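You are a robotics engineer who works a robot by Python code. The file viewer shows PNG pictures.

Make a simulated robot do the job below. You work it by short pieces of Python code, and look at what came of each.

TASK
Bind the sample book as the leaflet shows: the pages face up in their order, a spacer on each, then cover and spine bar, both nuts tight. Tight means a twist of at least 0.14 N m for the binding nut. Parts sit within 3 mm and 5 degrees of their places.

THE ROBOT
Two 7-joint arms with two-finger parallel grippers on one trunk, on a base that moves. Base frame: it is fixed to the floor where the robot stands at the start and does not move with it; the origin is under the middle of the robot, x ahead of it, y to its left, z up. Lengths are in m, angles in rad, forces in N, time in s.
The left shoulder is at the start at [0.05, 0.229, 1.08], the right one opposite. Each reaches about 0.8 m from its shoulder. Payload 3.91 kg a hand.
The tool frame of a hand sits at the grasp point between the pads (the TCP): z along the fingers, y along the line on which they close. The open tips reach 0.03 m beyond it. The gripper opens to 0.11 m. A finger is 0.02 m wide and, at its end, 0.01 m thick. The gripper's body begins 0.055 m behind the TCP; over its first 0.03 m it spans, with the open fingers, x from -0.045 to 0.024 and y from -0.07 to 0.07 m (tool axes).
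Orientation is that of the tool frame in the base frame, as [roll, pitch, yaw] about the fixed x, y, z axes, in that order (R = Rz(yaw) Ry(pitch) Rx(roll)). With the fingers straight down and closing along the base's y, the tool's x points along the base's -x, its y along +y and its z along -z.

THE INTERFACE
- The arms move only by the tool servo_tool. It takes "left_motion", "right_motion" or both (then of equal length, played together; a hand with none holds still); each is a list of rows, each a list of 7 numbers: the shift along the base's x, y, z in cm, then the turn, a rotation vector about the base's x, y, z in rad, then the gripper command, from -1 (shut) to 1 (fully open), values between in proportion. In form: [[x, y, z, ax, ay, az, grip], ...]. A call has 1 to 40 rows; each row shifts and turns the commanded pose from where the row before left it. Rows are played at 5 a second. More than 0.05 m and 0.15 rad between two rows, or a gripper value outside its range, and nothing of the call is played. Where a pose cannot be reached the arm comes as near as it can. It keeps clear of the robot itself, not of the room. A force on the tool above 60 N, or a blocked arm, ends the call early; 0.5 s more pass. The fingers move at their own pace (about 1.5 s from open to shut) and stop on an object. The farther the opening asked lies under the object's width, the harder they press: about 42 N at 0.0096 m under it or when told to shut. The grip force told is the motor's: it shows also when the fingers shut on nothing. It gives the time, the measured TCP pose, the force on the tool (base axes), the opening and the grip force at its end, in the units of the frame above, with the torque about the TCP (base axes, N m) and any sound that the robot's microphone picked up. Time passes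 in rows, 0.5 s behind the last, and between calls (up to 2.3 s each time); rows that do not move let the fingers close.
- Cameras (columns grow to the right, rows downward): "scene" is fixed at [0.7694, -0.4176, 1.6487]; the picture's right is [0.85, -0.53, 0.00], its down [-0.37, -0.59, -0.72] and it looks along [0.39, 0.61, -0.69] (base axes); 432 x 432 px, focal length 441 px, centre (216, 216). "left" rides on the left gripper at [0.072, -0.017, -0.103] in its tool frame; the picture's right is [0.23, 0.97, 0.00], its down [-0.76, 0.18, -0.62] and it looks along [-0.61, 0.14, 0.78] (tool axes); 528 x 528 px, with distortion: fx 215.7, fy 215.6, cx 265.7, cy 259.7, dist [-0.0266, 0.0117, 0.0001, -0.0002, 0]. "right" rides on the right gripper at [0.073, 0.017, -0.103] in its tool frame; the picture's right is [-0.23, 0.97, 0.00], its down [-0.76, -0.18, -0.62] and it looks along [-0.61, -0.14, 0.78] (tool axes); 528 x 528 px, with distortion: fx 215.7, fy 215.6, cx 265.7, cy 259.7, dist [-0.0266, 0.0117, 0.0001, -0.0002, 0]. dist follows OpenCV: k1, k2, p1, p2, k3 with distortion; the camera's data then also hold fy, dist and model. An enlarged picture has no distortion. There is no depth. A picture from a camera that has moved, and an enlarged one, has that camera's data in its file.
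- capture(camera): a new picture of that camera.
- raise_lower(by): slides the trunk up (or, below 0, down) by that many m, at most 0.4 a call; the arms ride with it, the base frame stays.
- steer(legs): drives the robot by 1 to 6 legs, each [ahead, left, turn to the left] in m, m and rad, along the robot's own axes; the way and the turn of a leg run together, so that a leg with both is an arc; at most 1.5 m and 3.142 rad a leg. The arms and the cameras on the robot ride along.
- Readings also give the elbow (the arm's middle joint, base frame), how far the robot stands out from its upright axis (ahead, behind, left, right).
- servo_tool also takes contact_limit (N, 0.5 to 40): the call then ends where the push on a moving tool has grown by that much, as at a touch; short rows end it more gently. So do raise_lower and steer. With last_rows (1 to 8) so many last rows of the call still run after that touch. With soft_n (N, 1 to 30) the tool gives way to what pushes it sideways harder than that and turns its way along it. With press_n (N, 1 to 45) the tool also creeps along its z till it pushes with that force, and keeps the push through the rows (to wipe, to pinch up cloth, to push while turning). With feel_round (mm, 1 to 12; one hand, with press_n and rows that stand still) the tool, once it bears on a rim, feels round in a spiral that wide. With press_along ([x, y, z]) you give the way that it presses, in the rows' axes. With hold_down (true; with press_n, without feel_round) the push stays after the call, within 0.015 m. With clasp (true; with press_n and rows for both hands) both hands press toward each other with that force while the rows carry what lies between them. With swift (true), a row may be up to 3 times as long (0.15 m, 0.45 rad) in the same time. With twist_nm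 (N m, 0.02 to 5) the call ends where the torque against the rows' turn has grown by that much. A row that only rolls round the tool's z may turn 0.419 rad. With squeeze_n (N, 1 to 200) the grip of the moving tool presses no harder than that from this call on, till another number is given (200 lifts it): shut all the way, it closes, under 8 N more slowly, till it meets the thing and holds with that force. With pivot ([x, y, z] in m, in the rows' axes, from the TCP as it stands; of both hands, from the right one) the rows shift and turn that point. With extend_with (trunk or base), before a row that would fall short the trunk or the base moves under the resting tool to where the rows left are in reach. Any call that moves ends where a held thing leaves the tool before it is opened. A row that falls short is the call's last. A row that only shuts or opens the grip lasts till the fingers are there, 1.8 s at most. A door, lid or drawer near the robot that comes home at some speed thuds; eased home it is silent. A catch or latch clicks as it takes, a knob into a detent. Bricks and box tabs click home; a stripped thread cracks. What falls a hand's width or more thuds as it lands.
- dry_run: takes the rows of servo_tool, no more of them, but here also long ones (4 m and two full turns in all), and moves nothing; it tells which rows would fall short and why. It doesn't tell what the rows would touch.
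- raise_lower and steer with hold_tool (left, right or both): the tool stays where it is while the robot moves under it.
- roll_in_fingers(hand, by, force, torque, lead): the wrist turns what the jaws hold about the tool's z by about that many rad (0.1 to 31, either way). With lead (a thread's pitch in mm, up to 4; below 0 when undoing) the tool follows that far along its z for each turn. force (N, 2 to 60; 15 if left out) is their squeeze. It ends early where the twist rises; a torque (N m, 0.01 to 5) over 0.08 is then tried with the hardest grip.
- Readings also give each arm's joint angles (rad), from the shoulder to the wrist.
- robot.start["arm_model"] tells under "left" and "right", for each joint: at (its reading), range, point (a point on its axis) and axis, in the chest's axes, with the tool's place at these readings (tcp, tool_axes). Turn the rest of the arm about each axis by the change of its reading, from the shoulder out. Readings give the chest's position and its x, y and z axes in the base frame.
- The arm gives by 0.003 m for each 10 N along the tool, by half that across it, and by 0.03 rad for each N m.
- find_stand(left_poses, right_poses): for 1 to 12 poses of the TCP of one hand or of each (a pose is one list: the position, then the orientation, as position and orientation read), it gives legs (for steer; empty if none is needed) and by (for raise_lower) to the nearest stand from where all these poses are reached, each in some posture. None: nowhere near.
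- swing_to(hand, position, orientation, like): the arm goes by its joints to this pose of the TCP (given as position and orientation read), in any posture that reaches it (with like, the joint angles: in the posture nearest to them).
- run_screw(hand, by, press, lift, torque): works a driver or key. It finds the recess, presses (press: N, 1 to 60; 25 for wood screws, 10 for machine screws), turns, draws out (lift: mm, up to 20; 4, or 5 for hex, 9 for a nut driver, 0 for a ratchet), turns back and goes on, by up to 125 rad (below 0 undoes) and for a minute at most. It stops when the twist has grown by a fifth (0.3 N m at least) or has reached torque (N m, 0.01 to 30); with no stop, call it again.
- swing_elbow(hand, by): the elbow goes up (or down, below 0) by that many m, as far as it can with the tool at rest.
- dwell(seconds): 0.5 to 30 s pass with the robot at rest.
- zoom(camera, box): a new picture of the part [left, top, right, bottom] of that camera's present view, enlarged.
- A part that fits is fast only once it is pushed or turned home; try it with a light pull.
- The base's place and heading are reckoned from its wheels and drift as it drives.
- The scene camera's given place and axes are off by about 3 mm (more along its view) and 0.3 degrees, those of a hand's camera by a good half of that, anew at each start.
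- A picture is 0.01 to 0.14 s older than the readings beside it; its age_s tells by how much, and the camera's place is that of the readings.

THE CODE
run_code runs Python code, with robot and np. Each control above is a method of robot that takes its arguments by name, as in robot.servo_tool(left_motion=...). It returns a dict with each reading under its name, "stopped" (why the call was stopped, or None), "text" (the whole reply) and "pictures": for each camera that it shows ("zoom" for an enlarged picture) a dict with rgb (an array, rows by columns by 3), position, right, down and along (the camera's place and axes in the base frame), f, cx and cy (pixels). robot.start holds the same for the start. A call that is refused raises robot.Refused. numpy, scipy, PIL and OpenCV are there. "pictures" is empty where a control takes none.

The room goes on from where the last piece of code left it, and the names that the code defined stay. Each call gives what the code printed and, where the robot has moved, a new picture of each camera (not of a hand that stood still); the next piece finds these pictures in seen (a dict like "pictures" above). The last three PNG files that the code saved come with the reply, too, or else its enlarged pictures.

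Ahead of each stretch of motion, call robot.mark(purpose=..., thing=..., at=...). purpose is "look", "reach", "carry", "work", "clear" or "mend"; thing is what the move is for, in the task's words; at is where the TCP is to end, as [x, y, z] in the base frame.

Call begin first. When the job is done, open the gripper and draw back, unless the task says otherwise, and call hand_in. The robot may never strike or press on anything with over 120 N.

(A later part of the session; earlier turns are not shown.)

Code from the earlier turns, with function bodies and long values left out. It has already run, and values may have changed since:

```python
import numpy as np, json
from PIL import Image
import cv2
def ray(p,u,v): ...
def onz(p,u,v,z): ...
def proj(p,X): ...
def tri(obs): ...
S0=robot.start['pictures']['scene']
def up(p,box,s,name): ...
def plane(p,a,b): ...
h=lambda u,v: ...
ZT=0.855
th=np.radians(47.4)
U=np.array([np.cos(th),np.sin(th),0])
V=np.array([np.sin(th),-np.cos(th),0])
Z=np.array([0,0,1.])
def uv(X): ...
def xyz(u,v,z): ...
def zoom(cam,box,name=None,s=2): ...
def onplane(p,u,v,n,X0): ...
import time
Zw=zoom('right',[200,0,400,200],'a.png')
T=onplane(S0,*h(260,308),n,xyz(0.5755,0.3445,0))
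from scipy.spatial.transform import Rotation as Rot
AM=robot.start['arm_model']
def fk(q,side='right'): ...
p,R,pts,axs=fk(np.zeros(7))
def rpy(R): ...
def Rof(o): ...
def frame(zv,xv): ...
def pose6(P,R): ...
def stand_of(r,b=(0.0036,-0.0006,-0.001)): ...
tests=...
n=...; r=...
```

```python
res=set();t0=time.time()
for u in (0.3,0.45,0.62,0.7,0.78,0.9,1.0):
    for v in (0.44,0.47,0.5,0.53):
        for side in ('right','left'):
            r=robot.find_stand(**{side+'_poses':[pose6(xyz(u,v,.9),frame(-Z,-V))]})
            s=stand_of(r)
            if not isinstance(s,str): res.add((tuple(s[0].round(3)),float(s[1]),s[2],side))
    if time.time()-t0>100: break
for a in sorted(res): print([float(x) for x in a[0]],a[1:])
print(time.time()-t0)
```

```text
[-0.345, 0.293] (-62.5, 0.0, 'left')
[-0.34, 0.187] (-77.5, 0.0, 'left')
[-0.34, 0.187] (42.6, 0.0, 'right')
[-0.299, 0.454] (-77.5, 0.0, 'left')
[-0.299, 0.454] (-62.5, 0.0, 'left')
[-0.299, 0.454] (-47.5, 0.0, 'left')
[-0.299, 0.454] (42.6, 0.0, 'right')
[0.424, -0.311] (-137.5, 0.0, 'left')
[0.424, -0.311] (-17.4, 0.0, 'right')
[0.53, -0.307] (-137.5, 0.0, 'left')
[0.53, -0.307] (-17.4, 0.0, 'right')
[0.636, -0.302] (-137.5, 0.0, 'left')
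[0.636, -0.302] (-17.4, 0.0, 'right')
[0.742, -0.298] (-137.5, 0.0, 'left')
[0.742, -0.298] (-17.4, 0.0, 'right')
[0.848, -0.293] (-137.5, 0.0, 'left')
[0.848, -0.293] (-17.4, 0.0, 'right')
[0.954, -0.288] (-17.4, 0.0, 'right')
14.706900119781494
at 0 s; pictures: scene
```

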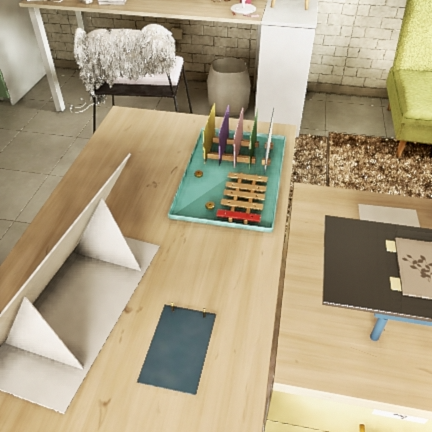

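```python
RNG=np.array(AM['right']['range'])
# world<->table
TW=np.array([U,V,Z]).T
def chest_from(ub,vb,hd,zc):
    t=th+hd;Rb=Rot.from_euler('z',t).as_matrix();return xyz(ub,vb,zc),Rb
# leaflet sample points (table frame)
LP=[]
for a in np.linspace(0,1,22):
    bot=np.array([0.1785,0.104,ZT])*(1-a)+np.array([0.597,0.163,ZT])*a
    top=np.array([0.160,0.243,1.119])*(1-a)+np.array([0.581,0.305,1.119])*a
    for b in np.linspace(0,1,14): LP.append(bot*(1-b)+top*b)
for g0,g1 in(((0.49,0.3245,ZT),(0.498,0.2668,1.06)),((0.2429,0.2865,ZT),(0.2507,0.2304,1.06))):
    for b in np.linspace(0,1,12): LP.append(np.array(g0)*(1-b)+np.array(g1)*b)
LPW=np.array([xyz(*p) for p in LP])
def segd(P,a,b):
    d=b-a;t=np.clip((P-a)@d/(d@d),0,1);return np.linalg.norm(P-a-np.outer(t,d),axis=1).min()
def clear_arm(sh,el,wr):
    return min(segd(LPW,sh,el)-0.055,segd(LPW,el,el+1e-6)-0.07,segd(LPW,el,wr)-0.048)
L1=np.hypot(.31,.02);L2=np.hypot(.3,.02)
def elbow_circle(sh,wr,phi):
    d=wr-sh;D=np.linalg.norm(d);n=d/D
    if D>0.609: return None
    a=(L1**2-L2**2+D*D)/(2*D);r=np.sqrt(L1**2-a*a)
    e1=Z-n*(Z@n);e1/=np.linalg.norm(e1);e2=np.cross(n,e1)   # phi=0 up, +90 = to the right of the reach
    return sh+a*n+r*(np.cos(phi)*e1+np.sin(phi)*e2)
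for name,W in dict(postL=(.3976,.424,1.07),mid=(.396,.458,1.06),postR=(.395,.4925,1.07),page=(.075,.458,1.0)).items():
    print(name)
    for us in (-0.05,0.05,0.1,0.15,0.2,0.3,0.4,0.5,0.6,0.65):
        sh=xyz(us,-0.01,1.283);wr=xyz(*W);row=[]
        for ph in range(-90,181,30):
            e=elbow_circle(sh,wr,np.radians(ph));row.append(None if e is None else int(1000*clear_arm(sh,e,wr)))
        print(us,round(np.linalg.norm(sh-wr),3),row)
```

```text
postL
-0.05 0.659 [None, None, None, None, None, None, None, None, None, None]
0.05 0.595 [-32, -13, 5, 19, 26, 19, -13, -44, -41, -43]
0.1 0.568 [-36, -9, 17, 38, 47, 43, -5, -63, -57, -37]
0.15 0.543 [-42, -6, 25, 47, 57, 53, -2, -59, -57, -41]
0.2 0.522 [-43, -2, 31, 53, 63, 56, -4, -62, -53, -46]
0.3 0.493 [-39, 6, 42, 60, 64, 51, -14, -48, -39, -37]
0.4 0.483 [-32, 18, 50, 62, 59, 36, -18, -41, -41, -36]
0.5 0.494 [-24, 27, 52, 57, 47, 17, -33, -41, -39, -40]
0.6 0.524 [-17, 28, 46, 45, 30, 0, -39, -35, -44, -40]
0.65 0.545 [-16, 23, 38, 36, 20, -7, -43, -37, -38, -39]
mid
-0.05 0.684 [None, None, None, None, None, None, None, None, None, None]
0.05 0.623 [None, None, None, None, None, None, None, None, None, None]
0.1 0.597 [-29, -7, 14, 28, 33, 13, -17, -49, -46, -45]
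0.15 0.574 [-36, -1, 29, 49, 57, 36, -10, -61, -56, -39]
0.2 0.554 [-33, 4, 38, 60, 67, 48, -10, -58, -58, -41]
0.3 0.527 [-36, 13, 51, 71, 74, 54, -18, -52, -42, -44]
0.4 0.518 [-28, 24, 59, 73, 68, 40, -15, -36, -37, -38]
0.5 0.529 [-21, 30, 59, 66, 54, 22, -28, -37, -41, -46]
0.6 0.557 [-17, 26, 47, 49, 33, 3, -35, -42, -37, -45]
0.65 0.577 [-18, 16, 33, 33, 19, -5, -37, -38, -45, -39]
postR
-0.05 0.704 [None, None, None, None, None, None, None, None, None, None]
0.05 0.646 [None, None, None, None, None, None, None, None, None, None]
0.1 0.62 [None, None, None, None, None, None, None, None, None, None]
0.15 0.598 [-13, 10, 31, 44, 38, 19, -10, -42, -56, -42]
0.2 0.58 [-18, 17, 47, 66, 68, 38, -6, -55, -60, -42]
0.3 0.554 [-18, 27, 63, 82, 83, 50, -11, -55, -50, -45]
0.4 0.546 [-14, 36, 71, 85, 79, 49, -13, -37, -38, -38]
0.5 0.556 [-9, 39, 68, 76, 64, 33, -13, -37, -36, -46]
0.6 0.583 [-9, 28, 48, 51, 39, 14, -18, -43, -40, -40]
0.65 0.602 [-9, 9, 21, 23, 15, 0, -18, -37, -43, -40]
page
-0.05 0.561 [-12, 11, 64, 111, 142, 160, 167, 163, 143, 100]
0.05 0.547 [-41, 8, 60, 102, 128, 143, 147, 138, 106, 42]
0.1 0.547 [-44, 10, 60, 95, 116, 128, 130, 120, 77, 12]
0.15 0.552 [-49, 11, 58, 83, 100, 108, 108, 94, 46, -16]
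0.2 0.561 [-49, 8, 51, 68, 77, 81, 79, 60, 14, -39]
0.3 0.591 [-49, -12, 12, 19, 12, 4, -1, -14, -34, -44]
0.4 0.636 [None, None, None, None, None, None, None, None, None, None]
0.5 0.693 [None, None, None, None, None, None, None, None, None, None]
0.6 0.758 [None, None, None, None, None, None, None, None, None, None]
0.65 0.794 [None, None, None, None, None, None, None, None, None, None]
at 0 s; pictures: none, as the robot has not moved
```

```python
def show(r,keys=('right_position','right_orientation','right_elbow','right_joint angles','right_wrist_force','right_moment','right_gripper_width','right_grip_force','robot x, y, heading','chest position','stands out','stopped')):
    print('; '.join(f"{k}={r[k]}" for k in keys if k in r))
    if 'right_position' in r: print('   TCP uv',uv(r['right_position']),'elbow uv',uv(r['right_elbow']),'base uv',uv(list(r['robot x, y, heading'][:2])+[0])[:2],round(np.degrees(r['robot x, y, heading'][2]-th),2))
robot.mark(purpose='look',thing='leaflet',at=[0.528,0.258,1.32])
r=robot.raise_lower(by=0.2);print(r['text']);last=r
```

```text
time: 3.1
left_position: [0.5277, 0.2581, 1.3208]
left_orientation: [-3.141, -0.002, -3.139]
left_wrist_force: [-0.7, 0.6, 0.2]
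left_moment: [0.01, 0.02, -0.04]
left_gripper_width: 0.1102
left_grip_force: 0.0
left_joint angles: [1.948, 0.623, -1.442, 1.164, 1.73, -2.009, 0.599]
left_elbow: [0.2957, 0.395, 1.3811]
right_position: [0.3278, -0.1306, 1.3188]
right_orientation: [-3.142, 0.001, 3.141]
right_wrist_force: [-0.3, 0.1, -0.6]
right_moment: [0.02, 0.01, 0.0]
right_gripper_width: 0.1101
right_grip_force: 0.0
right_joint angles: [1.897, 0.63, -1.14, 1.963, -1.044, 2.009, -1.627]
right_elbow: [0.2955, -0.3953, 1.3752]
trunk travel left (down, up): [-0.5, 0.003]
robot x, y, heading: [0.0036, -0.0006, -0.001]
stands out: [0.576, 0.295, 0.458, 0.465]
chest position: [0.0, -0.0006, 1.2817]
chest axes: [[1.0, 0.0, -0.0002], [0.0, 1.0, 0.0], [0.0002, 0.0, 1.0]]
at 3 s; pictures: scene, right, left
```

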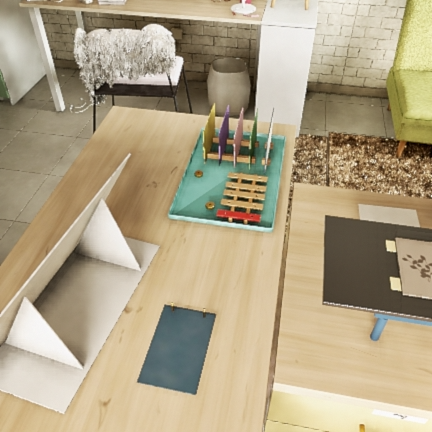

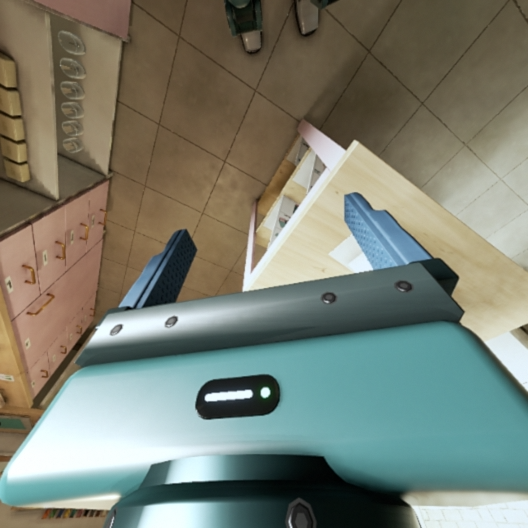

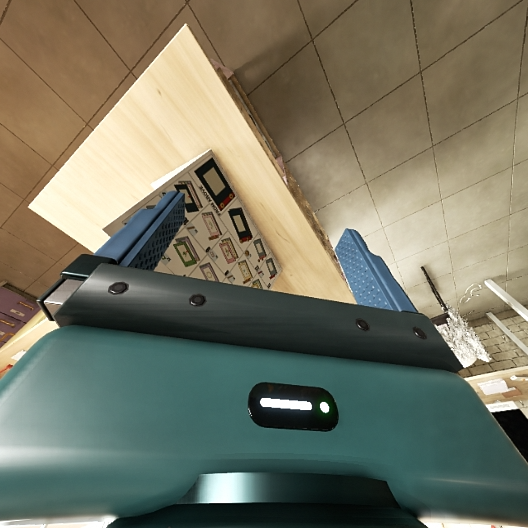

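```python
L1p=seen['left'];R1p=seen['right']
Zf=zoom('right',[205,0,345,140],'a.png')
Zl1=zoom('left',[140,140,300,300],'b.png')
def rectify(p,P0,ex,ey,w,hh,ppm):
    xs,ys=np.meshgrid(np.arange(int(w*ppm))/ppm,np.arange(int(hh*ppm))/ppm)
    X=P0+xs[...,None]*ex+ys[...,None]*ey-p['position']
    a=X@p['along'];x=X@p['right']/a;y=X@p['down']/a
    if p.get('dist') is not None:
        k1,k2,p1,p2,k3=p['dist'];r2=x*x+y*y;s=1+k1*r2+k2*r2*r2;x,y=x*s,y*s
    return cv2.remap(p['rgb'],(p['cx']+p['f']*x).astype('f4'),(p['cy']+p.get('fy',p['f'])*y).astype('f4'),cv2.INTER_CUBIC)
bl=xyz(0.597,0.163,ZT);br=xyz(0.1785,0.104,ZT);tl=xyz(0.581,0.305,1.119)
ex=(br-bl)/np.linalg.norm(br-bl);ey=(bl-tl);ey-=ex*(ey@ex);ey/=np.linalg.norm(ey)
Image.fromarray(rectify(Zl1,tl-0.02*ex-0.02*ey,ex,ey,0.47,0.34,2400)).save('c.png')
print(tri([(L1p,186,24),(R1p,358,141)]))
print(uv(onz(L1p,186,24,ZT)),uv(onz(L1p,28,207,ZT)),uv(onz(L1p,352,298,ZT)))
```

```text
(array([0.39748975, 0.07744353, 0.84962006]), [array([-0.1,  0.2]), array([ 0.1, -0.2])])
[ 3.50e-03 -8.00e-04  8.55e-01] [-0.0024  0.6386  0.855 ] [0.8878 0.0131 0.855 ]
at 3 s; pictures: a.png, b.png, c.png
```

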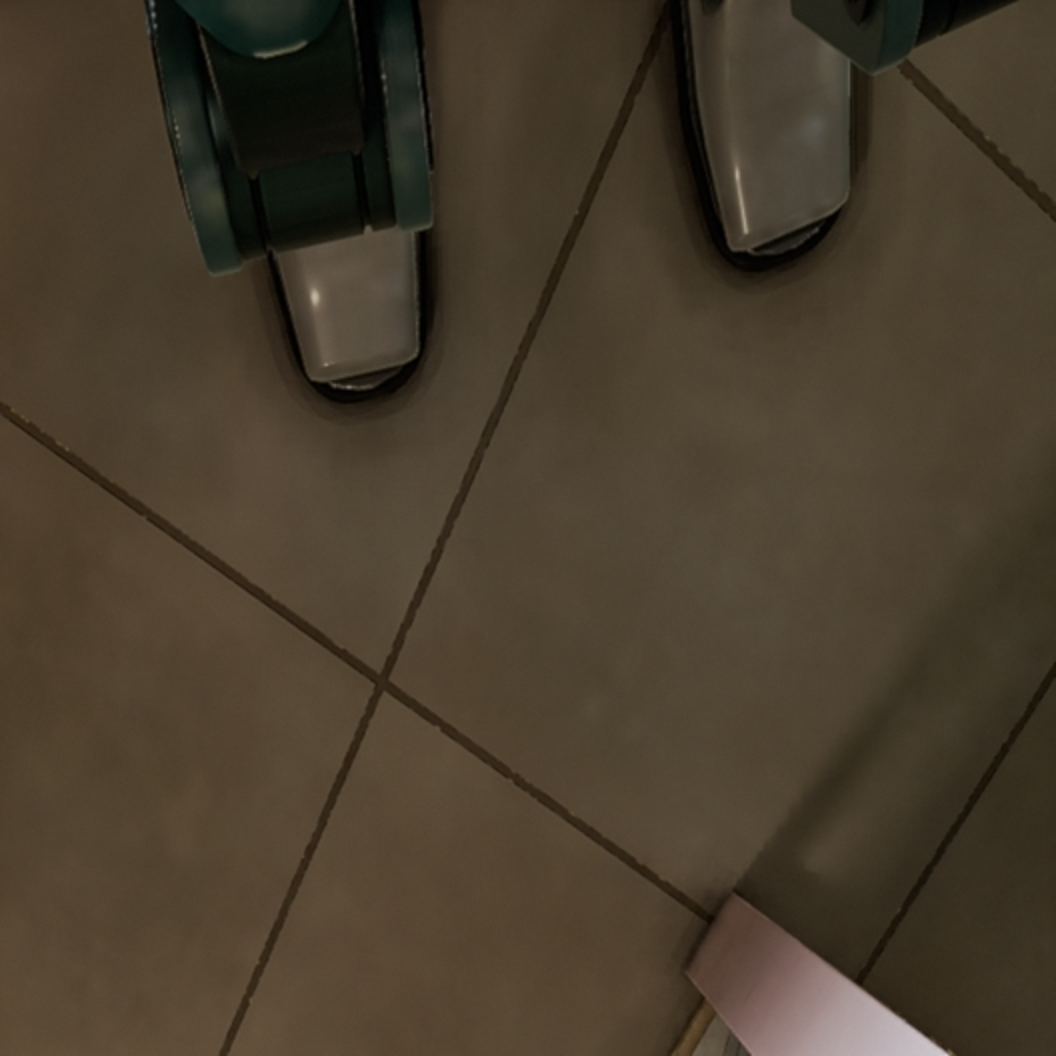

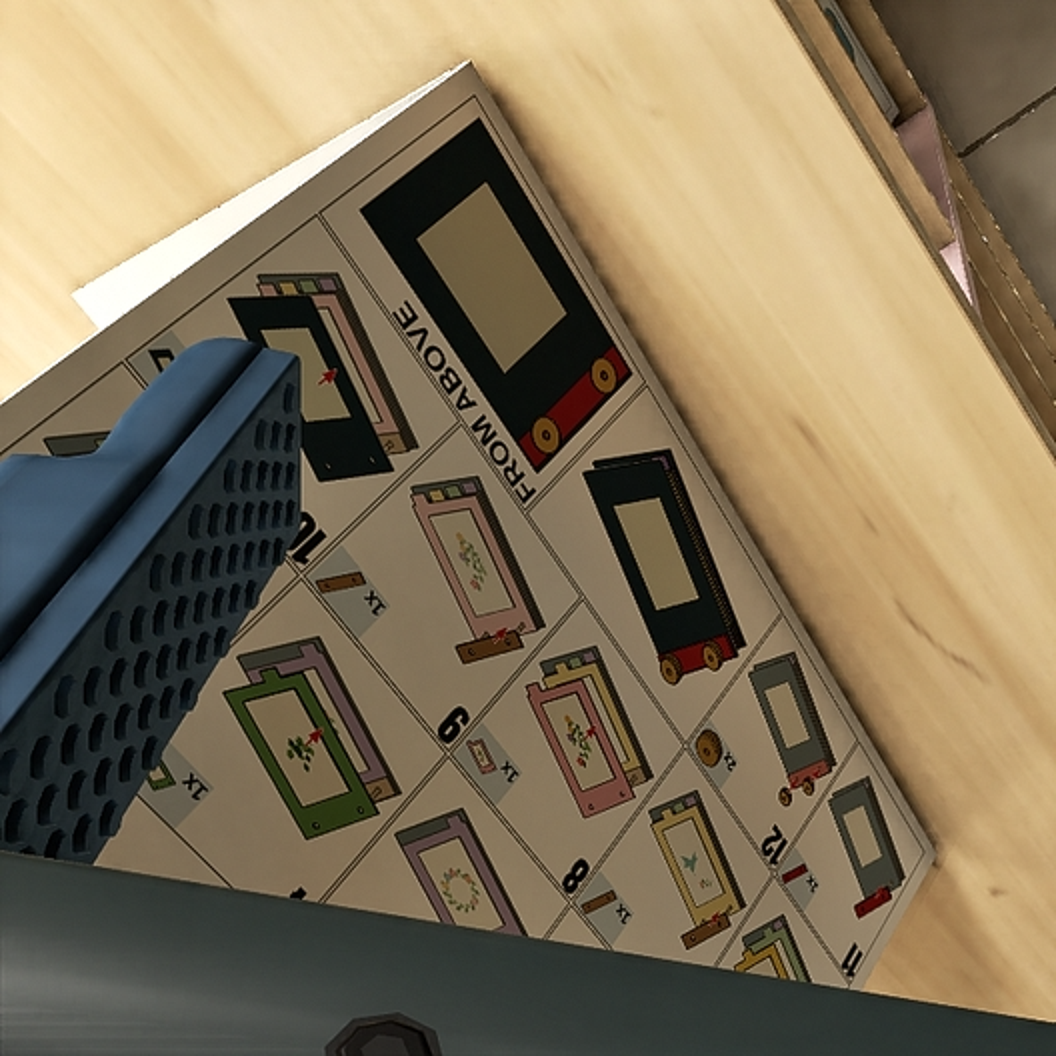

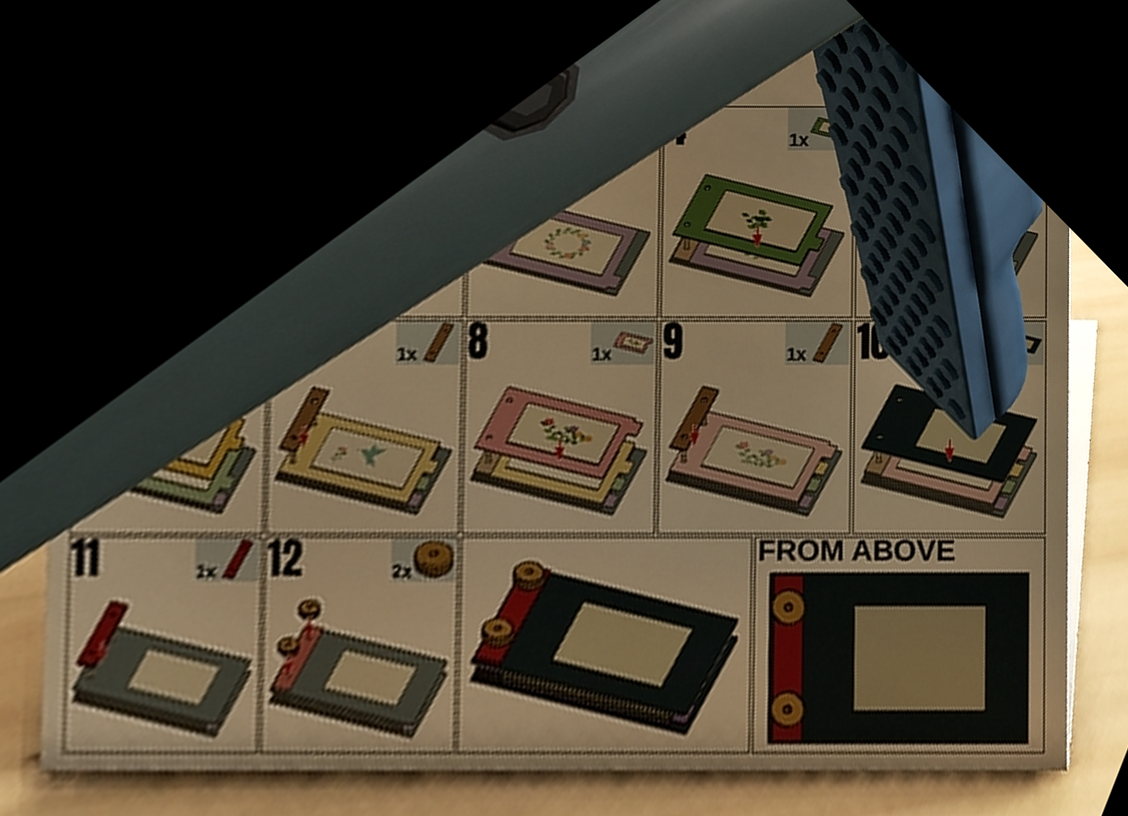

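```python
from scipy.spatial.transform import Slerp
def cur(side='right'): return np.array(last[side+'_position']),Rof(last[side+'_orientation'])
def gcmd(w): return float(np.clip(w/0.11*2-1,-1,1))
def rows_path(way,g0,vmax=0.04,wmax=0.13,start=None,side='right',blend=0.0,ease=True):
    """way: list of (P,R,grip). one flowing path, eased at both ends, corners rounded by blend"""
    P0,R0=start if start is not None else cur(side)
    Ps=[P0]+[np.array(w[0],float) for w in way];Rs=[R0]+[w[1] for w in way];Gs=[g0]+[w[2] for w in way]
    seg=[max(np.linalg.norm(Ps[i+1]-Ps[i])/vmax,Rot.from_matrix(Rs[i+1]@Rs[i].T).magnitude()/wmax,1e-3) for i in range(len(way))]
    s=np.r_[0,np.cumsum(seg)];T=s[-1]
    n=max(1,int(np.ceil(T+(1.0 if ease and T>1 else 0))))
    w=np.ones(n)
    if ease and n>2: w[0]=w[-1]=0.5
    t=np.r_[0,np.cumsum(w)]/w.sum()*T;t=np.clip(t,0,T)
    sl=Slerp(s,Rot.from_matrix(np.array(Rs)));Ps=np.array(Ps)
    def Pat(x): return np.array([np.interp(x,s,Ps[:,k]) for k in range(3)]).T
    PP=[]
    for x in t:
        b=min(blend,x,T-x);PP.append(Pat(np.linspace(x-b,x+b,9)).mean(0))
    PP=np.array(PP);RR=sl(t);GG=np.interp(t,s,Gs)
    return [[float(a) for a in np.r_[(PP[i+1]-PP[i])*100,(RR[i+1]*RR[i].inv()).as_rotvec(),GG[i+1]]] for i in range(n)]
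G={'right':1.0,'left':1.0}
def play(rows,side='right',quiet=False,**kw):
    global last
    for i in range(0,len(rows),40):
        r=robot.servo_tool(**{side+'_motion':rows[i:i+40]},**kw);last=r;G[side]=rows[i:i+40][-1][6]
        if r['stopped']: break
    if not quiet: show(r)
    ex=[l for l in r['text'].split('\n') if not any(l.startswith(k) for k in('time','left_','right_','trunk','robot x','stands','chest'))]
    if ex: print('   >>',ex)
    return r
def go(way,side='right',vmax=0.04,wmax=0.13,blend=0.0,ease=True,**kw):
    return play(rows_path(way,G[side],vmax,wmax,side=side,blend=blend,ease=ease),side,**kw)
Pt=np.array([0.33,-0.25,1.30]);Rt=frame(-Z,[0,1,0])
rows=rows_path([(Pt,Rt,1.0)],1.0);print(len(rows),robot.dry_run(right_motion=rows)['text'])
robot.mark(purpose='look',thing='leaflet',at=Pt.tolist())
r=play(rows)
```

```text
14 every row is in reach
right_position=[0.3305, -0.2515, 1.2999]; right_orientation=[3.14, 0.0, 1.571]; right_elbow=[0.179, -0.4909, 1.3885]; right_joint angles=[2.283, 1.063, -1.653, 2.054, -1.0, 1.876, -0.504]; right_wrist_force=[-0.2, 0.2, 0.3]; right_moment=[0.0, 0.0, -0.01]; right_gripper_width=0.1101; right_grip_force=0.0; robot x, y, heading=[0.0036, -0.0006, -0.001]; chest position=[-0.0001, -0.0007, 1.2821]; stands out=[0.576, 0.295, 0.458, 0.553]; stopped=None
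   TCP uv [-0.2854  0.1735  1.2999] elbow uv [-0.5642  0.224   1.3885] base uv [-0.322 -0.237] -47.46
   >> ["right joints allow a turn about the tool's z of: [3.665, -2.443]"]
at 6 s; pictures: scene, right
```

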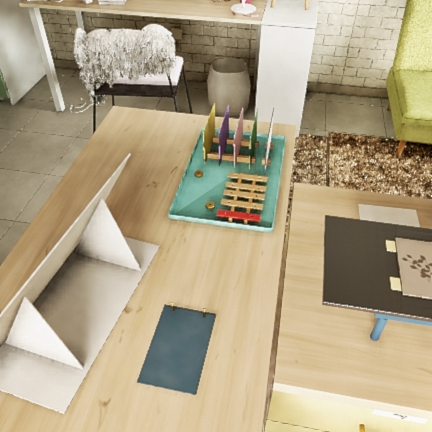

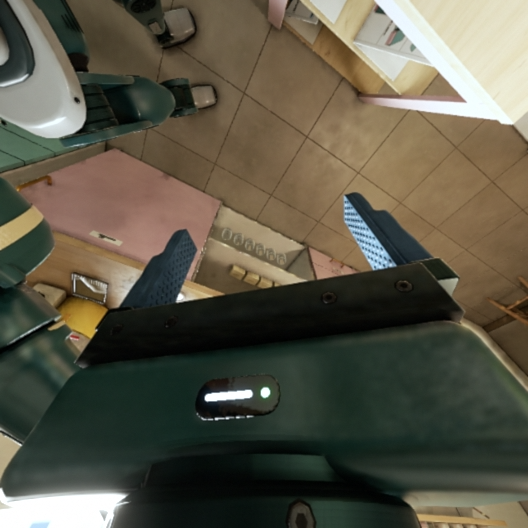

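```python
p=seen['right'];Zh=zoom('right',[0,0,240,240],'a.png')
for q in [(62,140),(85,144),(150,128),(170,117),(215,106),(30,136),(0,118)]:
    print(q,[onplane(p,*q,np.array([1.,0,0]),[x,0,0]).round(3)[1:] for x in(0.12,0.05,-0.05,-0.2)])
```

```text
(62, 140) [array([-0.168,  1.137]), array([-0.165,  1.055]), array([-0.161,  0.938]), array([-0.155,  0.763])]
(85, 144) [array([-0.177,  1.109]), array([-0.177,  1.019]), array([-0.177,  0.889]), array([-0.177,  0.696])]
(150, 128) [array([-0.183,  0.926]), array([-0.185,  0.779]), array([-0.187,  0.569]), array([-0.191,  0.255])]
(170, 117) [array([-0.175,  0.805]), array([-0.175,  0.621]), array([-0.174,  0.358]), array([-0.172, -0.037])]
(215, 106) [array([-0.182,  0.243]), array([-0.184, -0.115]), array([-0.186, -0.625]), array([-0.189, -1.39 ])]
(30, 136) [array([-0.16 ,  1.169]), array([-0.154,  1.096]), array([-0.147,  0.993]), array([-0.135,  0.839])]
(0, 118) [array([-0.144,  1.181]), array([-0.134,  1.113]), array([-0.12 ,  1.015]), array([-0.098,  0.869])]
at 6 s; pictures: a.png
```

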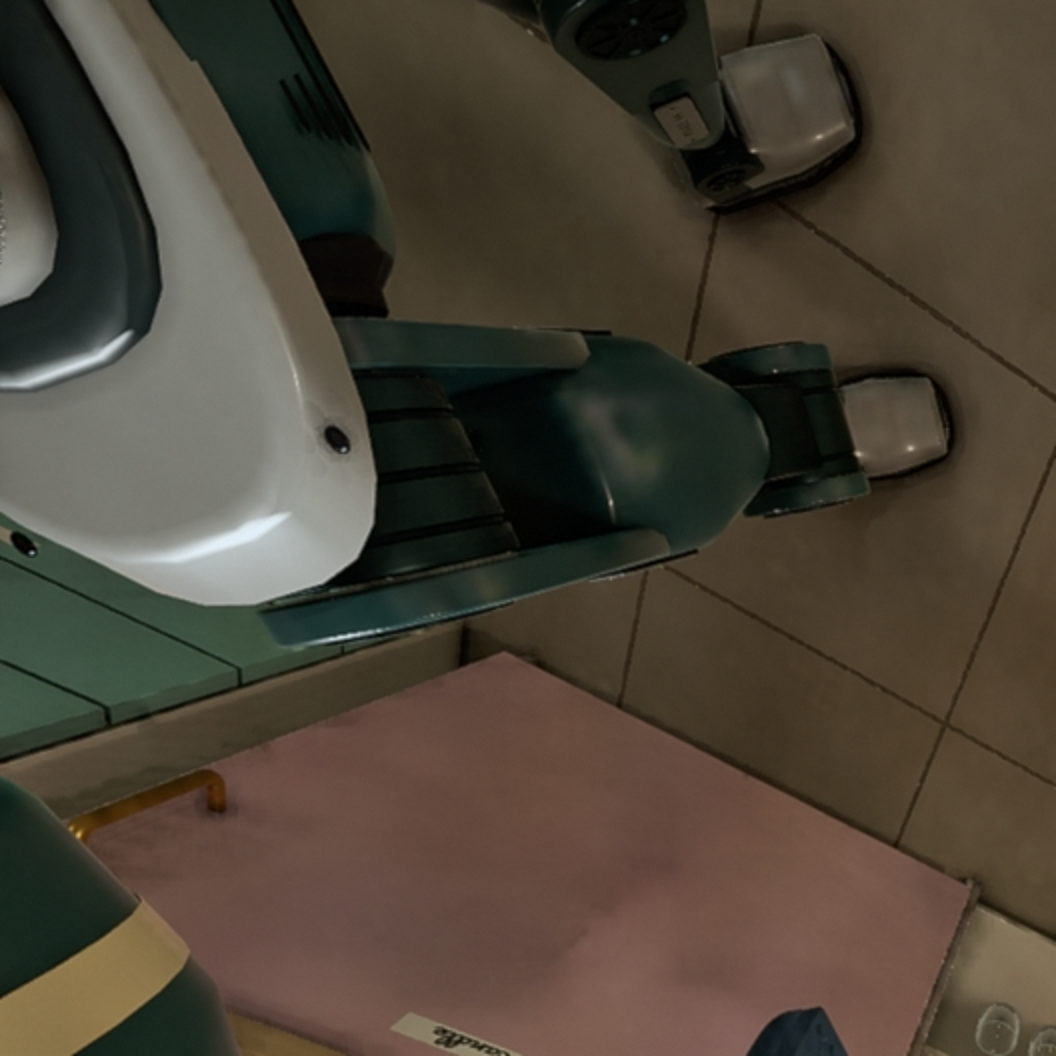

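```python
def leg_to(b,u,v,hd):
    x,y,t=b;T=xyz(u,v,0);dt=(th+hd)-t
    d=Rot.from_euler('z',-t).apply([T[0]-x,T[1]-y,0])[:2]
    if abs(dt)>1e-4:
        M=np.array([[np.sin(dt),-(1-np.cos(dt))],[1-np.cos(dt),np.sin(dt)]])/dt;d=np.linalg.solve(M,d)
    return [float(d[0]),float(d[1]),float(dt)],(T[0],T[1],th+hd)
def drive(pts,**kw):
    global last
    b=last['robot x, y, heading'];legs=[]
    for q in pts: l,b=leg_to(b,*q);legs.append(l)
    r=robot.steer(legs=legs,**kw);last=r;show(r)
    ex=[l for l in r['text'].split('\n') if not any(l.startswith(k) for k in('time','left_','right_','trunk','robot x','stands','chest'))]
    print(np.round(legs,3).tolist(),r['time'],ex);return r
robot.mark(purpose='reach',thing='purple page',at=xyz(0.37,0.0,1.3).tolist())
r=drive([(-0.24,-0.245,0),(0.04,-0.245,0)])
```

```text
right_position=[0.5464, 0.2295, 1.2997]; right_orientation=[3.14, 0.002, 2.396]; right_elbow=[0.6182, -0.0419, 1.3889]; right_joint angles=[2.285, 1.063, -1.655, 2.056, -1.0, 1.876, -0.506]; right_wrist_force=[0.3, 0.1, -0.8]; right_moment=[-0.01, -0.04, -0.04]; right_gripper_width=0.1101; right_grip_force=0.1; robot x, y, heading=[0.1379, 0.1598, 0.818]; chest position=[0.1374, 0.1589, 1.2811]; stands out=[0.576, 0.295, 0.458, 0.553]; stopped=stopped in leg 2: the robot was blocked (the scanner: something stands in the base's way); the commanded pose is now the measured one
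   TCP uv [0.2148 0.0068 1.2997] elbow uv [0.0636 0.2434 1.3889] base uv [-0.113  -0.2467] -0.53
[[0.074, 0.041, 0.828], [0.28, -0.0, 0.0]] 14.0 ['stops so far: 1', "stopped in leg 2: the robot was blocked (the scanner: something stands in the base's way); the commanded pose is now the measured one"]
at 14 s; pictures: scene, right, left
```

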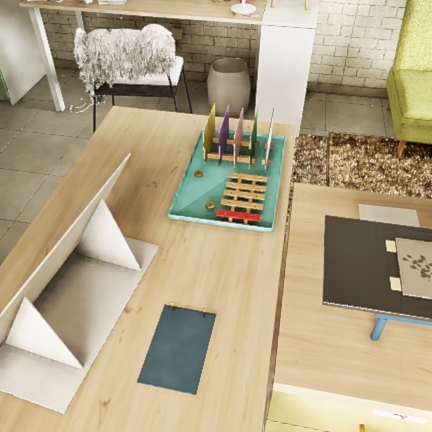

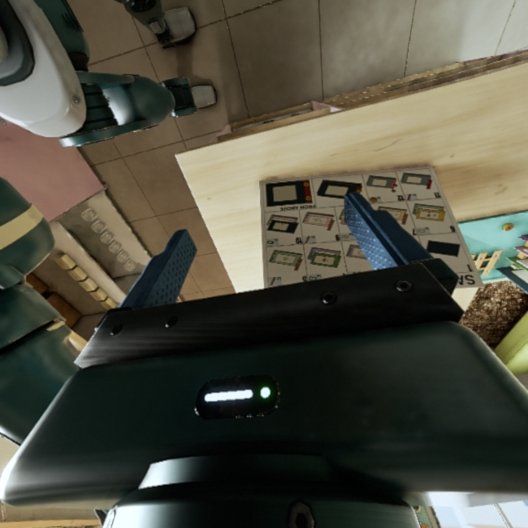

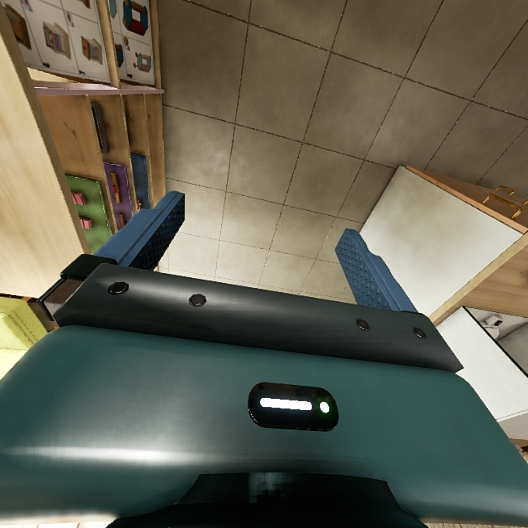

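```python
R2p=seen['right'];L2p=seen['left']
Za2=zoom('right',[160,80,300,220],'a.png')
Zb2=zoom('left',[330,130,528,460],None)
Zl2=zoom('right',[255,110,485,340],None)
print('table corner',uv(onz(R2p,175,154,0.85)),'edge',uv(onz(R2p,527,63,0.85)))
print('leg foot',uv(onz(R2p,217,137,0)),uv(onz(L2p,163,90,0)),uv(onz(L2p,160,0,0)))
print('furn',[uv(onz(L2p,*q,0)) for q in[(404,166),(360,230),(527,205)]])
Image.fromarray(rectify(Zl2,tl-0.02*ex-0.02*ey,ex,ey,0.47,0.34,2400)).save('c.png')
Image.fromarray(Zb2['rgb']).resize((1056,1056)).save('b.png')
```

```text
table corner [-4.6e-03  7.0e-04  8.5e-01] edge [0.7239 0.0128 0.85  ]
leg foot [-0.0888  0.0788  0.    ] [0.4617 0.0426 0.    ] [0.1484 0.0324 0.    ]
furn [array([ 0.5144, -1.4167,  0.    ]), array([ 1.0041, -1.3706, -0.    ]), array([ 0.5502, -2.425 ,  0.    ])]
at 14 s; pictures: a.png, c.png, b.png
```

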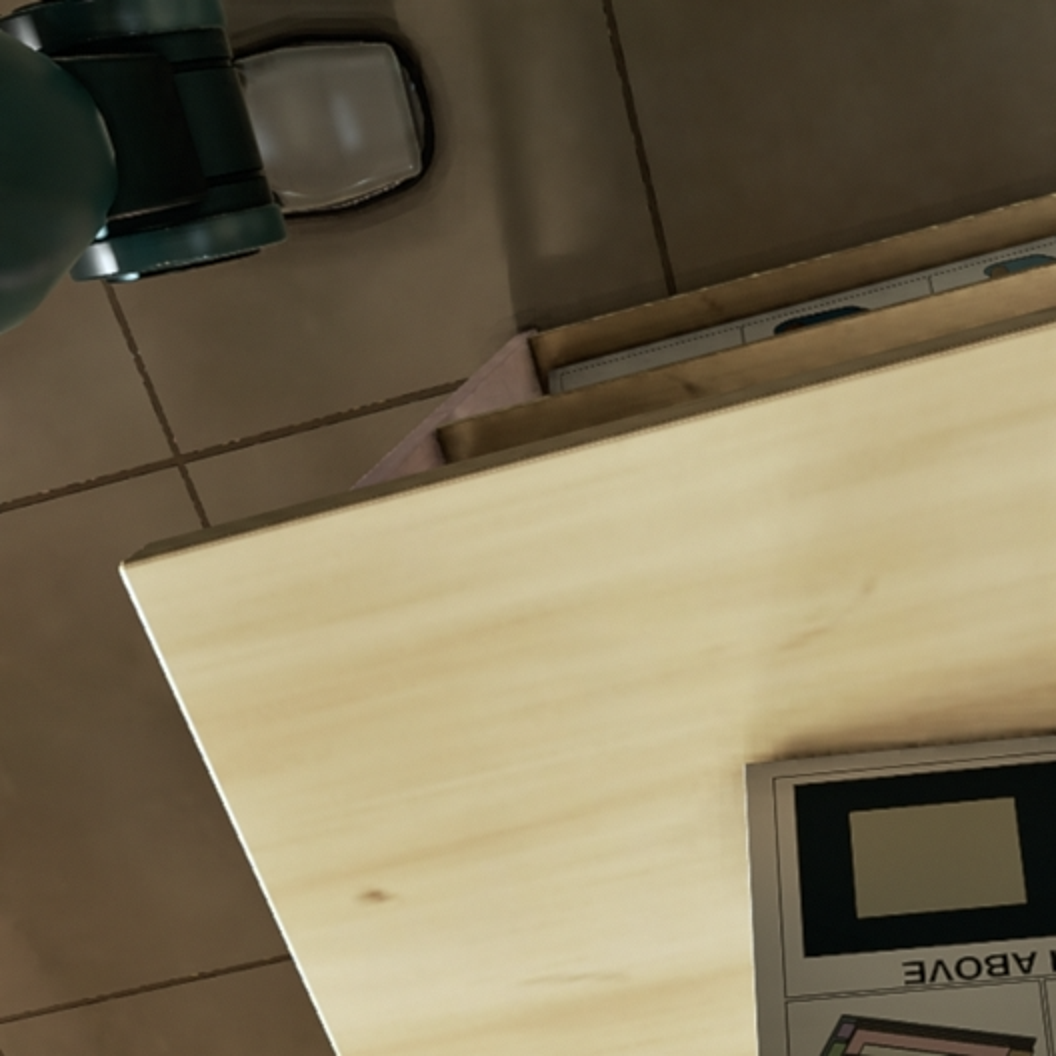

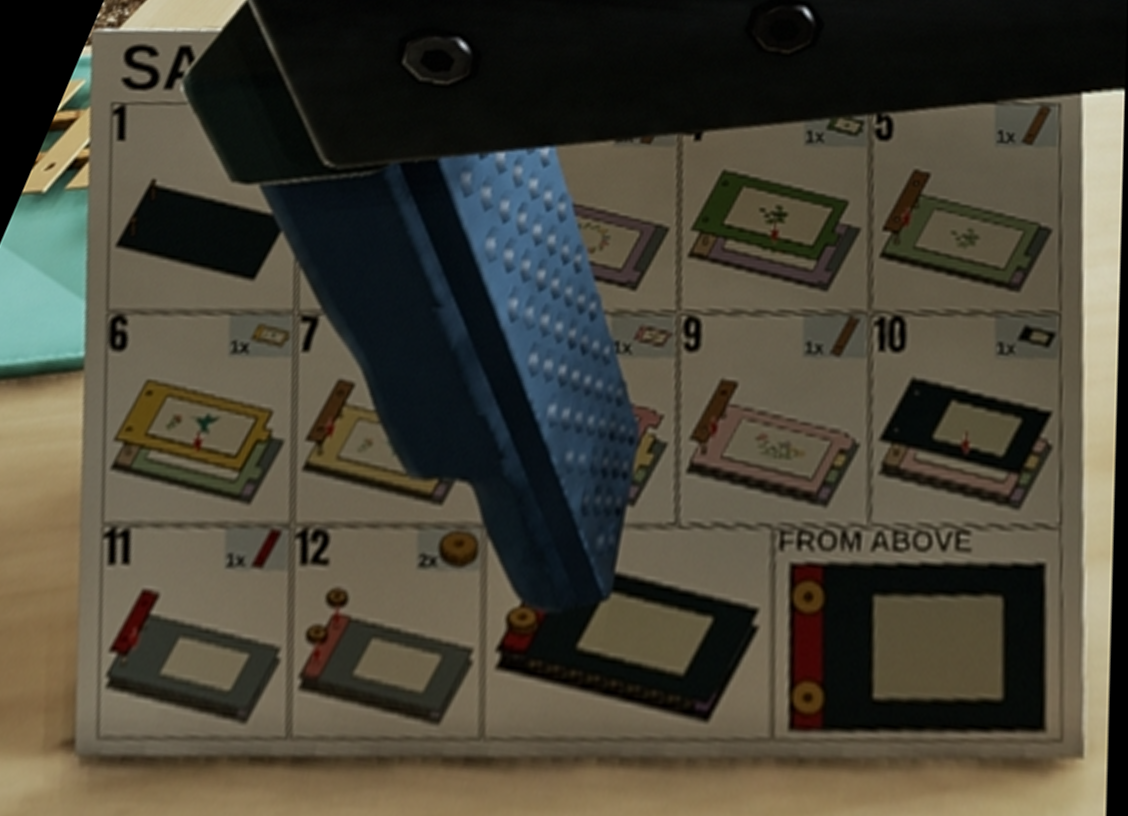

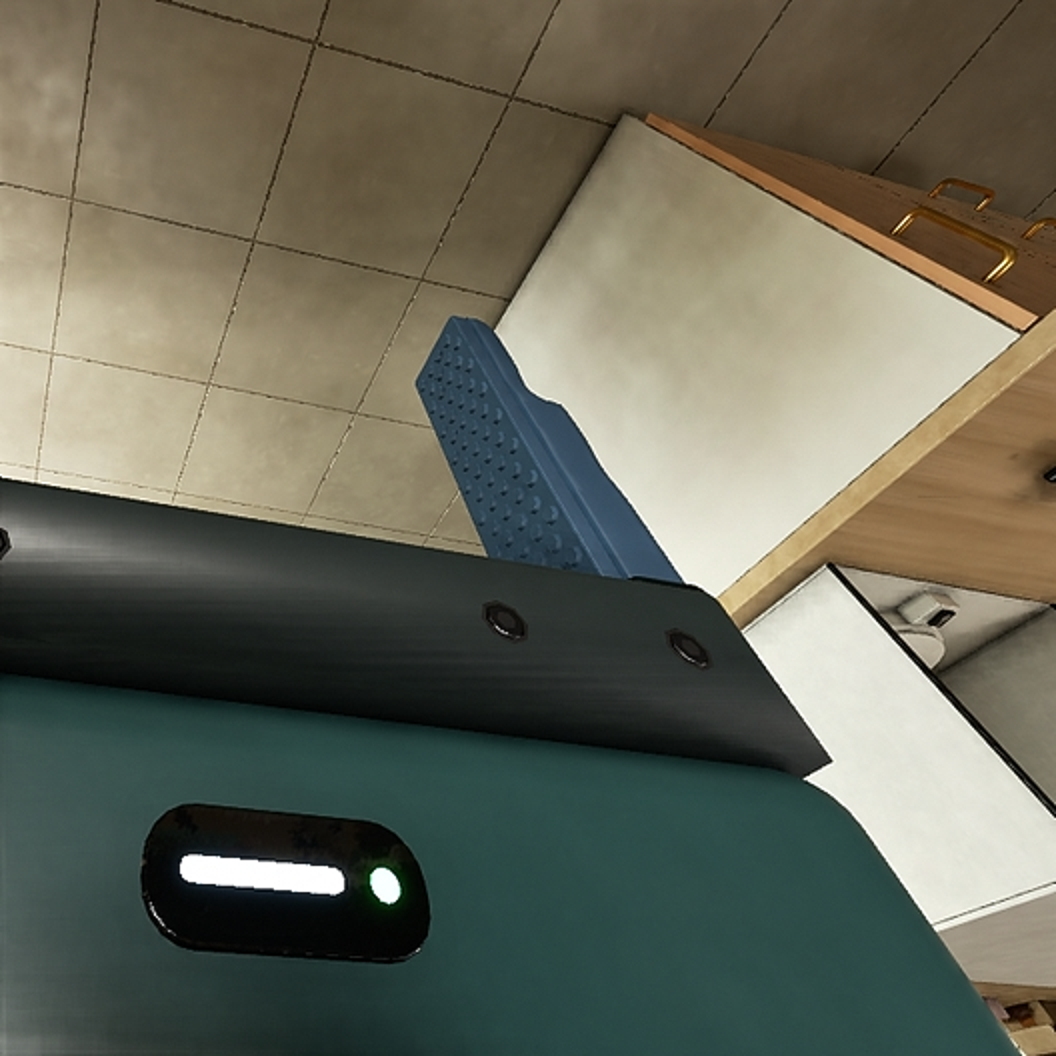

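```python
print('leg',uv(onz(Za2,*h(530,330),0)))
def jac(q):
    p,R,pts,axs=fk(q);return p,R,np.vstack([np.cross(axs,p-pts).T,axs.T])
def track(q,path,k=0.0,qn=None):
    q=np.array(q,float)
    for P,R in path:
        for it in range(6):
            p,Rc,J=jac(q);e=np.r_[P-p,Rot.from_matrix(R@Rc.T).as_rotvec()]
            Ji=J.T@np.linalg.inv(J@J.T+1e-6*np.eye(6));q=q+Ji@e
    return q
q0=np.array([1.897,0.63,-1.14,1.963,-1.044,2.009,-1.627]);q1=np.array([2.283,1.063,-1.653,2.054,-1.0,1.876,-0.504])
p0,Ra,_,_=fk(q0);p1,Rb_,_,_=fk(q1);print(p0,p1)
sl=Slerp([0,1],Rot.from_matrix([Ra,Rb_]))
qq=track(q0,[(p0+(p1-p0)*t,sl(t).as_matrix()) for t in np.linspace(0,1,30)]);print('min-norm',qq.round(3),fk(qq)[2][3],fk(q1)[2][3])
def swivel(q):
    _,_,pts,_=fk(q);sh,el,wr=pts[1],pts[3],pts[5];n=(wr-sh)/np.linalg.norm(wr-sh)
    e1=Z-n*(Z@n);e1/=np.linalg.norm(e1);e2=np.cross(n,e1);d=el-sh;return np.degrees(np.arctan2(d@e2,d@e1))
print(swivel(q0),swivel(q1),swivel(qq))
def ik_sw(P,R,phi):
    """analytic ik in the chest's axes; all joint solutions within range for swivel phi"""
    sh=np.array([0.05,-0.229,0]);wr=P-0.19*R[:,2];el=elbow_circle(sh,wr,phi)
    if el is None: return []
    D=np.linalg.norm(wr-sh);q4=np.arccos((D*D-L1**2-L2**2)/(2*L1*L2))-np.arctan(.02/.31)-np.arctan(.02/.3)
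    e0=np.array([.02,0,-.31]);w0=e0+Rot.from_rotvec([0,-q4,0]).apply([-.02,0,-.3])
    # elbow bulges backwards (-x) for a flexed arm
    Rs=Rot.align_vectors([wr-sh,el-sh],[w0,e0])[0]
    a,b,c=Rs.as_euler('YXZ');out=[]
    for (A,B,C) in((a,b,c),(a+np.pi,np.pi-b,c+np.pi)):
        Rw=(Rs*Rot.from_rotvec([0,-q4,0])).as_matrix().T@R@np.diag([-1.,1,-1]).T
        d,e,f=Rot.from_matrix(Rw).as_euler('ZYZ')
        for (D_,E,F) in((d,e,f),(d+np.pi,-e,f+np.pi)):
            q=-np.array([A,B,C,-q4,D_,E,F]);q=(q+np.pi)%(2*np.pi)-np.pi
            if (q>RNG[:,0]).all() and (q<RNG[:,1]).all(): out.append(q)
    return out
print(ik_sw(p1,Rb_,np.radians(swivel(q1))))
for ph in range(40,140,10): print(ph,[q.round(2) for q in ik_sw(p1,Rb_,np.radians(ph))][:2])
```

```text
leg [0.0067 0.0314 0.    ]
[ 0.32765713 -0.13098002  0.03829745] [ 0.33000312 -0.2506972   0.01943679]
min-norm [ 2.021  1.053 -1.342  2.054 -1.05   1.989 -0.431] [ 0.20133626 -0.48876964  0.07822893] [ 0.17840724 -0.49015267  0.10869327]
98.27667030049145 90.36302169487769 99.0991846080391
[array([ 2.27184542,  0.98796617, -1.64335151,  1.79176049,  2.08242   ,
       -1.97261482,  2.46686507]), array([ 2.27184542,  0.98796617, -1.64335151,  1.79176049, -1.05917265,
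        1.97261482, -0.67472758]), array([-0.86974723,  2.15362648,  1.49824115,  1.79176049,  2.08242   ,
       -1.97261482,  2.46686507]), array([-0.86974723,  2.15362648,  1.49824115,  1.79176049, -1.05917265,
        1.97261482, -0.67472758])]
40 []
50 [array([-0.16,  2.47,  0.52,  1.79,  2.48, -1.57,  2.12]), array([-0.16,  2.47,  0.52,  1.79, -0.66,  1.57, -1.03])]
60 [array([ 2.87,  0.79, -2.44,  1.79,  2.37, -1.65,  2.22]), array([ 2.87,  0.79, -2.44,  1.79, -0.77,  1.65, -0.93])]
70 [array([ 2.72,  0.89, -2.22,  1.79,  2.27, -1.75,  2.31]), array([ 2.72,  0.89, -2.22,  1.79, -0.87,  1.75, -0.83])]
80 [array([ 2.52,  0.95, -1.96,  1.79,  2.17, -1.86,  2.39]), array([ 2.52,  0.95, -1.96,  1.79, -0.97,  1.86, -0.75])]
90 [array([ 2.28,  0.99, -1.65,  1.79,  2.09, -1.97,  2.46]), array([ 2.28,  0.99, -1.65,  1.79, -1.06,  1.97, -0.68])]
100 []
110 []
120 []
130 []
at 14 s; pictures: none, as the robot has not moved
```

```python
def ik_sw(P,R,phi):
    sh=np.array([0.05,-0.229,0]);wr=P-0.19*R[:,2];el=elbow_circle(sh,wr,phi)
    if el is None: return []
    D=np.linalg.norm(wr-sh);q4=np.arccos((D*D-L1**2-L2**2)/(2*L1*L2))+np.arctan(.02/.31)+np.arctan(.02/.3)
    e0=np.array([.02,0,-.31]);w0=e0+Rot.from_rotvec([0,-q4,0]).apply([-.02,0,-.3])
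    Rs=Rot.align_vectors([wr-sh,el-sh],[w0,e0])[0]
    a,b,c=Rs.as_euler('YXZ');out=[]
    for (A,B,C) in((a,b,c),(a+np.pi,np.pi-b,c+np.pi)):
        Rw=(Rs*Rot.from_rotvec([0,-q4,0])).as_matrix().T@R@np.diag([-1.,1,-1]).T
        d,e,f=Rot.from_matrix(Rw).as_euler('ZYZ')
        for (D_,E,F) in((d,e,f),(d+np.pi,-e,f+np.pi)):
            q=-np.array([A,B,C,-q4,D_,E,F]);q=(q+np.pi)%(2*np.pi)-np.pi
            if (q>RNG[:,0]).all() and (q<RNG[:,1]).all(): out.append(q)
    return out
print(ik_sw(p1,Rb_,np.radians(swivel(q1)))[1])
def Rtab(zv,xv): return frame(TW@np.array(zv,float),TW@np.array(xv,float))
def survey(name,Puv,R,stand,phis=range(-30,181,30)):
    ub,vb,hd,zc=stand;C,Rb=chest_from(ub,vb,np.radians(hd),zc);P=Rb.T@(xyz(*Puv)-C);Rc=Rb.T@R
    print(name,stand,'D',round(np.linalg.norm(P-0.19*Rc[:,2]-[.05,-.229,0]),3))
    for ph in phis:
        for q in ik_sw(P,Rc,np.radians(ph)):
            if q[5]<0: continue
            pts=fk(q)[2]@Rb.T+C
            print('   ',ph,q.round(2),int(1000*clear_arm(pts[1],pts[3],pts[5])))
for st in[(0.15,-0.268,10,1.283),(0.25,-0.268,10,1.283),(0.35,-0.265,10,1.283),(0.5,-0.262,0,1.283),(0.5,-0.262,-20,1.283),(0.3,-0.265,30,1.283)]:
    survey('mid',(.396,.458,.892),Rtab([0,0,-1],[0,-1,0]),st,range(-30,91,15))
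```

```text
[ 2.28304823  1.06296209 -1.65293617  2.0537505  -0.99990962  1.87614032
 -0.50413955]
mid (0.15, -0.268, 10, 1.283) D 0.569
    0 [-1.06  1.71 -0.51  0.88 -0.    0.76 -2.84] 53
    15 [ 2.86  1.51  2.1   0.88 -0.35  0.78 -2.68] 55
    15 [-0.28  1.63 -1.04  0.88 -0.35  0.78 -2.68] 55
    30 [ 1.37  1.66 -2.46  0.88 -0.68  0.84 -2.55] 54
    60 [-1.09  1.29  0.5   0.88 -1.25  1.02 -2.39] 39
    75 [-0.92  1.2   0.57  0.88 -1.5   1.13 -2.37] 18
    90 [-0.77  1.11  0.66  0.88 -1.73  1.25 -2.37] -6
    90 [ 2.38  2.03 -2.48  0.88 -1.73  1.25 -2.37] -7
mid (0.25, -0.268, 10, 1.283) D 0.55
    -30 [1.95 1.37 2.28 1.03 0.74 0.77 2.88] 47
    15 [ 1.01  1.79 -2.35  1.03 -0.38  0.7  -2.83] 62
    30 [ 1.34  1.89 -2.43  1.03 -0.74  0.77 -2.66] 59
    45 [ 1.57  1.98 -2.42  1.03 -1.04  0.87 -2.55] 52
    60 [ 1.76  2.08 -2.37  1.03 -1.3   0.99 -2.48] 38
    75 [ 1.94  2.17 -2.29  1.03 -1.54  1.12 -2.46] 19
    90 [-1.03  0.9   0.95  1.03 -1.76  1.25 -2.47] -5
    90 [ 2.11  2.24 -2.19  1.03 -1.76  1.25 -2.47] -5
mid (0.35, -0.265, 10, 1.283) D 0.546
    -30 [ 0.08  1.65 -2.14  1.06  0.75  0.75  2.67] 52
    30 [ 1.4   2.09 -2.51  1.06 -0.75  0.75 -2.84] 54
    45 [ 1.56  2.19 -2.41  1.06 -1.05  0.86 -2.73] 44
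    60 [ 1.7   2.28 -2.3   1.06 -1.32  0.98 -2.66] 29
    75 [ 1.85  2.36 -2.18  1.06 -1.55  1.12 -2.64] 9
    90 [-1.14  0.71  1.08  1.06 -1.77  1.25 -2.65] -14
    90 [ 2.    2.43 -2.06  1.06 -1.77  1.25 -2.65] -14
mid (0.5, -0.262, 0, 1.283) D 0.552
    45 [ 1.58  2.22 -2.43  1.02 -1.03  0.87 -2.97] 35
    60 [ 1.71  2.31 -2.3   1.02 -1.3   0.99 -2.91] 18
    75 [ 1.85  2.39 -2.17  1.02 -1.54  1.12 -2.89] 0
    90 [-1.14  0.69  1.1   1.02 -1.76  1.25 -2.9 ] -20
    90 [ 2.    2.45 -2.04  1.02 -1.76  1.25 -2.9 ] -20
mid (0.5, -0.262, -20, 1.283) D 0.532
    -30 [1.82 1.08 2.44 1.16 0.79 0.71 2.55] 61
    -15 [2.03 1.19 2.47 1.16 0.42 0.63 2.75] 67
    -15 [-1.11  1.95 -0.68  1.16  0.42  0.63  2.75] 67
    0 [2.31 1.3  2.42 1.16 0.   0.59 2.99] 70
    0 [-0.83  1.84 -0.73  1.16  0.    0.59  2.99] 70
    30 [ 0.57  1.71 -1.66  1.16 -0.79  0.71 -2.85] 61
    45 [ 1.39  1.76 -2.25  1.16 -1.1   0.83 -2.73] 50
    60 [ 1.81  1.86 -2.44  1.16 -1.36  0.96 -2.66] 33
    75 [-1.07  1.17  0.68  1.16 -1.58  1.11 -2.65] 11
    75 [ 2.07  1.97 -2.46  1.16 -1.58  1.11 -2.65] 11
    90 [-0.86  1.06  0.71  1.16 -1.79  1.25 -2.66] -14
    90 [ 2.28  2.08 -2.43  1.16 -1.79  1.25 -2.66] -14
mid (0.3, -0.265, 30, 1.283) D 0.589
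    -30 [1.69 2.04 2.54 0.68 0.63 0.93 2.82] 20
    45 [ 1.71  2.45 -2.5   0.68 -0.92  0.99 -2.96] 13
    60 [ 1.78  2.51 -2.3   0.68 -1.19  1.07 -2.91] 4
    75 [ 1.87  2.56 -2.1   0.68 -1.45  1.16 -2.89] -7
at 14 s; pictures: none, as the robot has not moved
```

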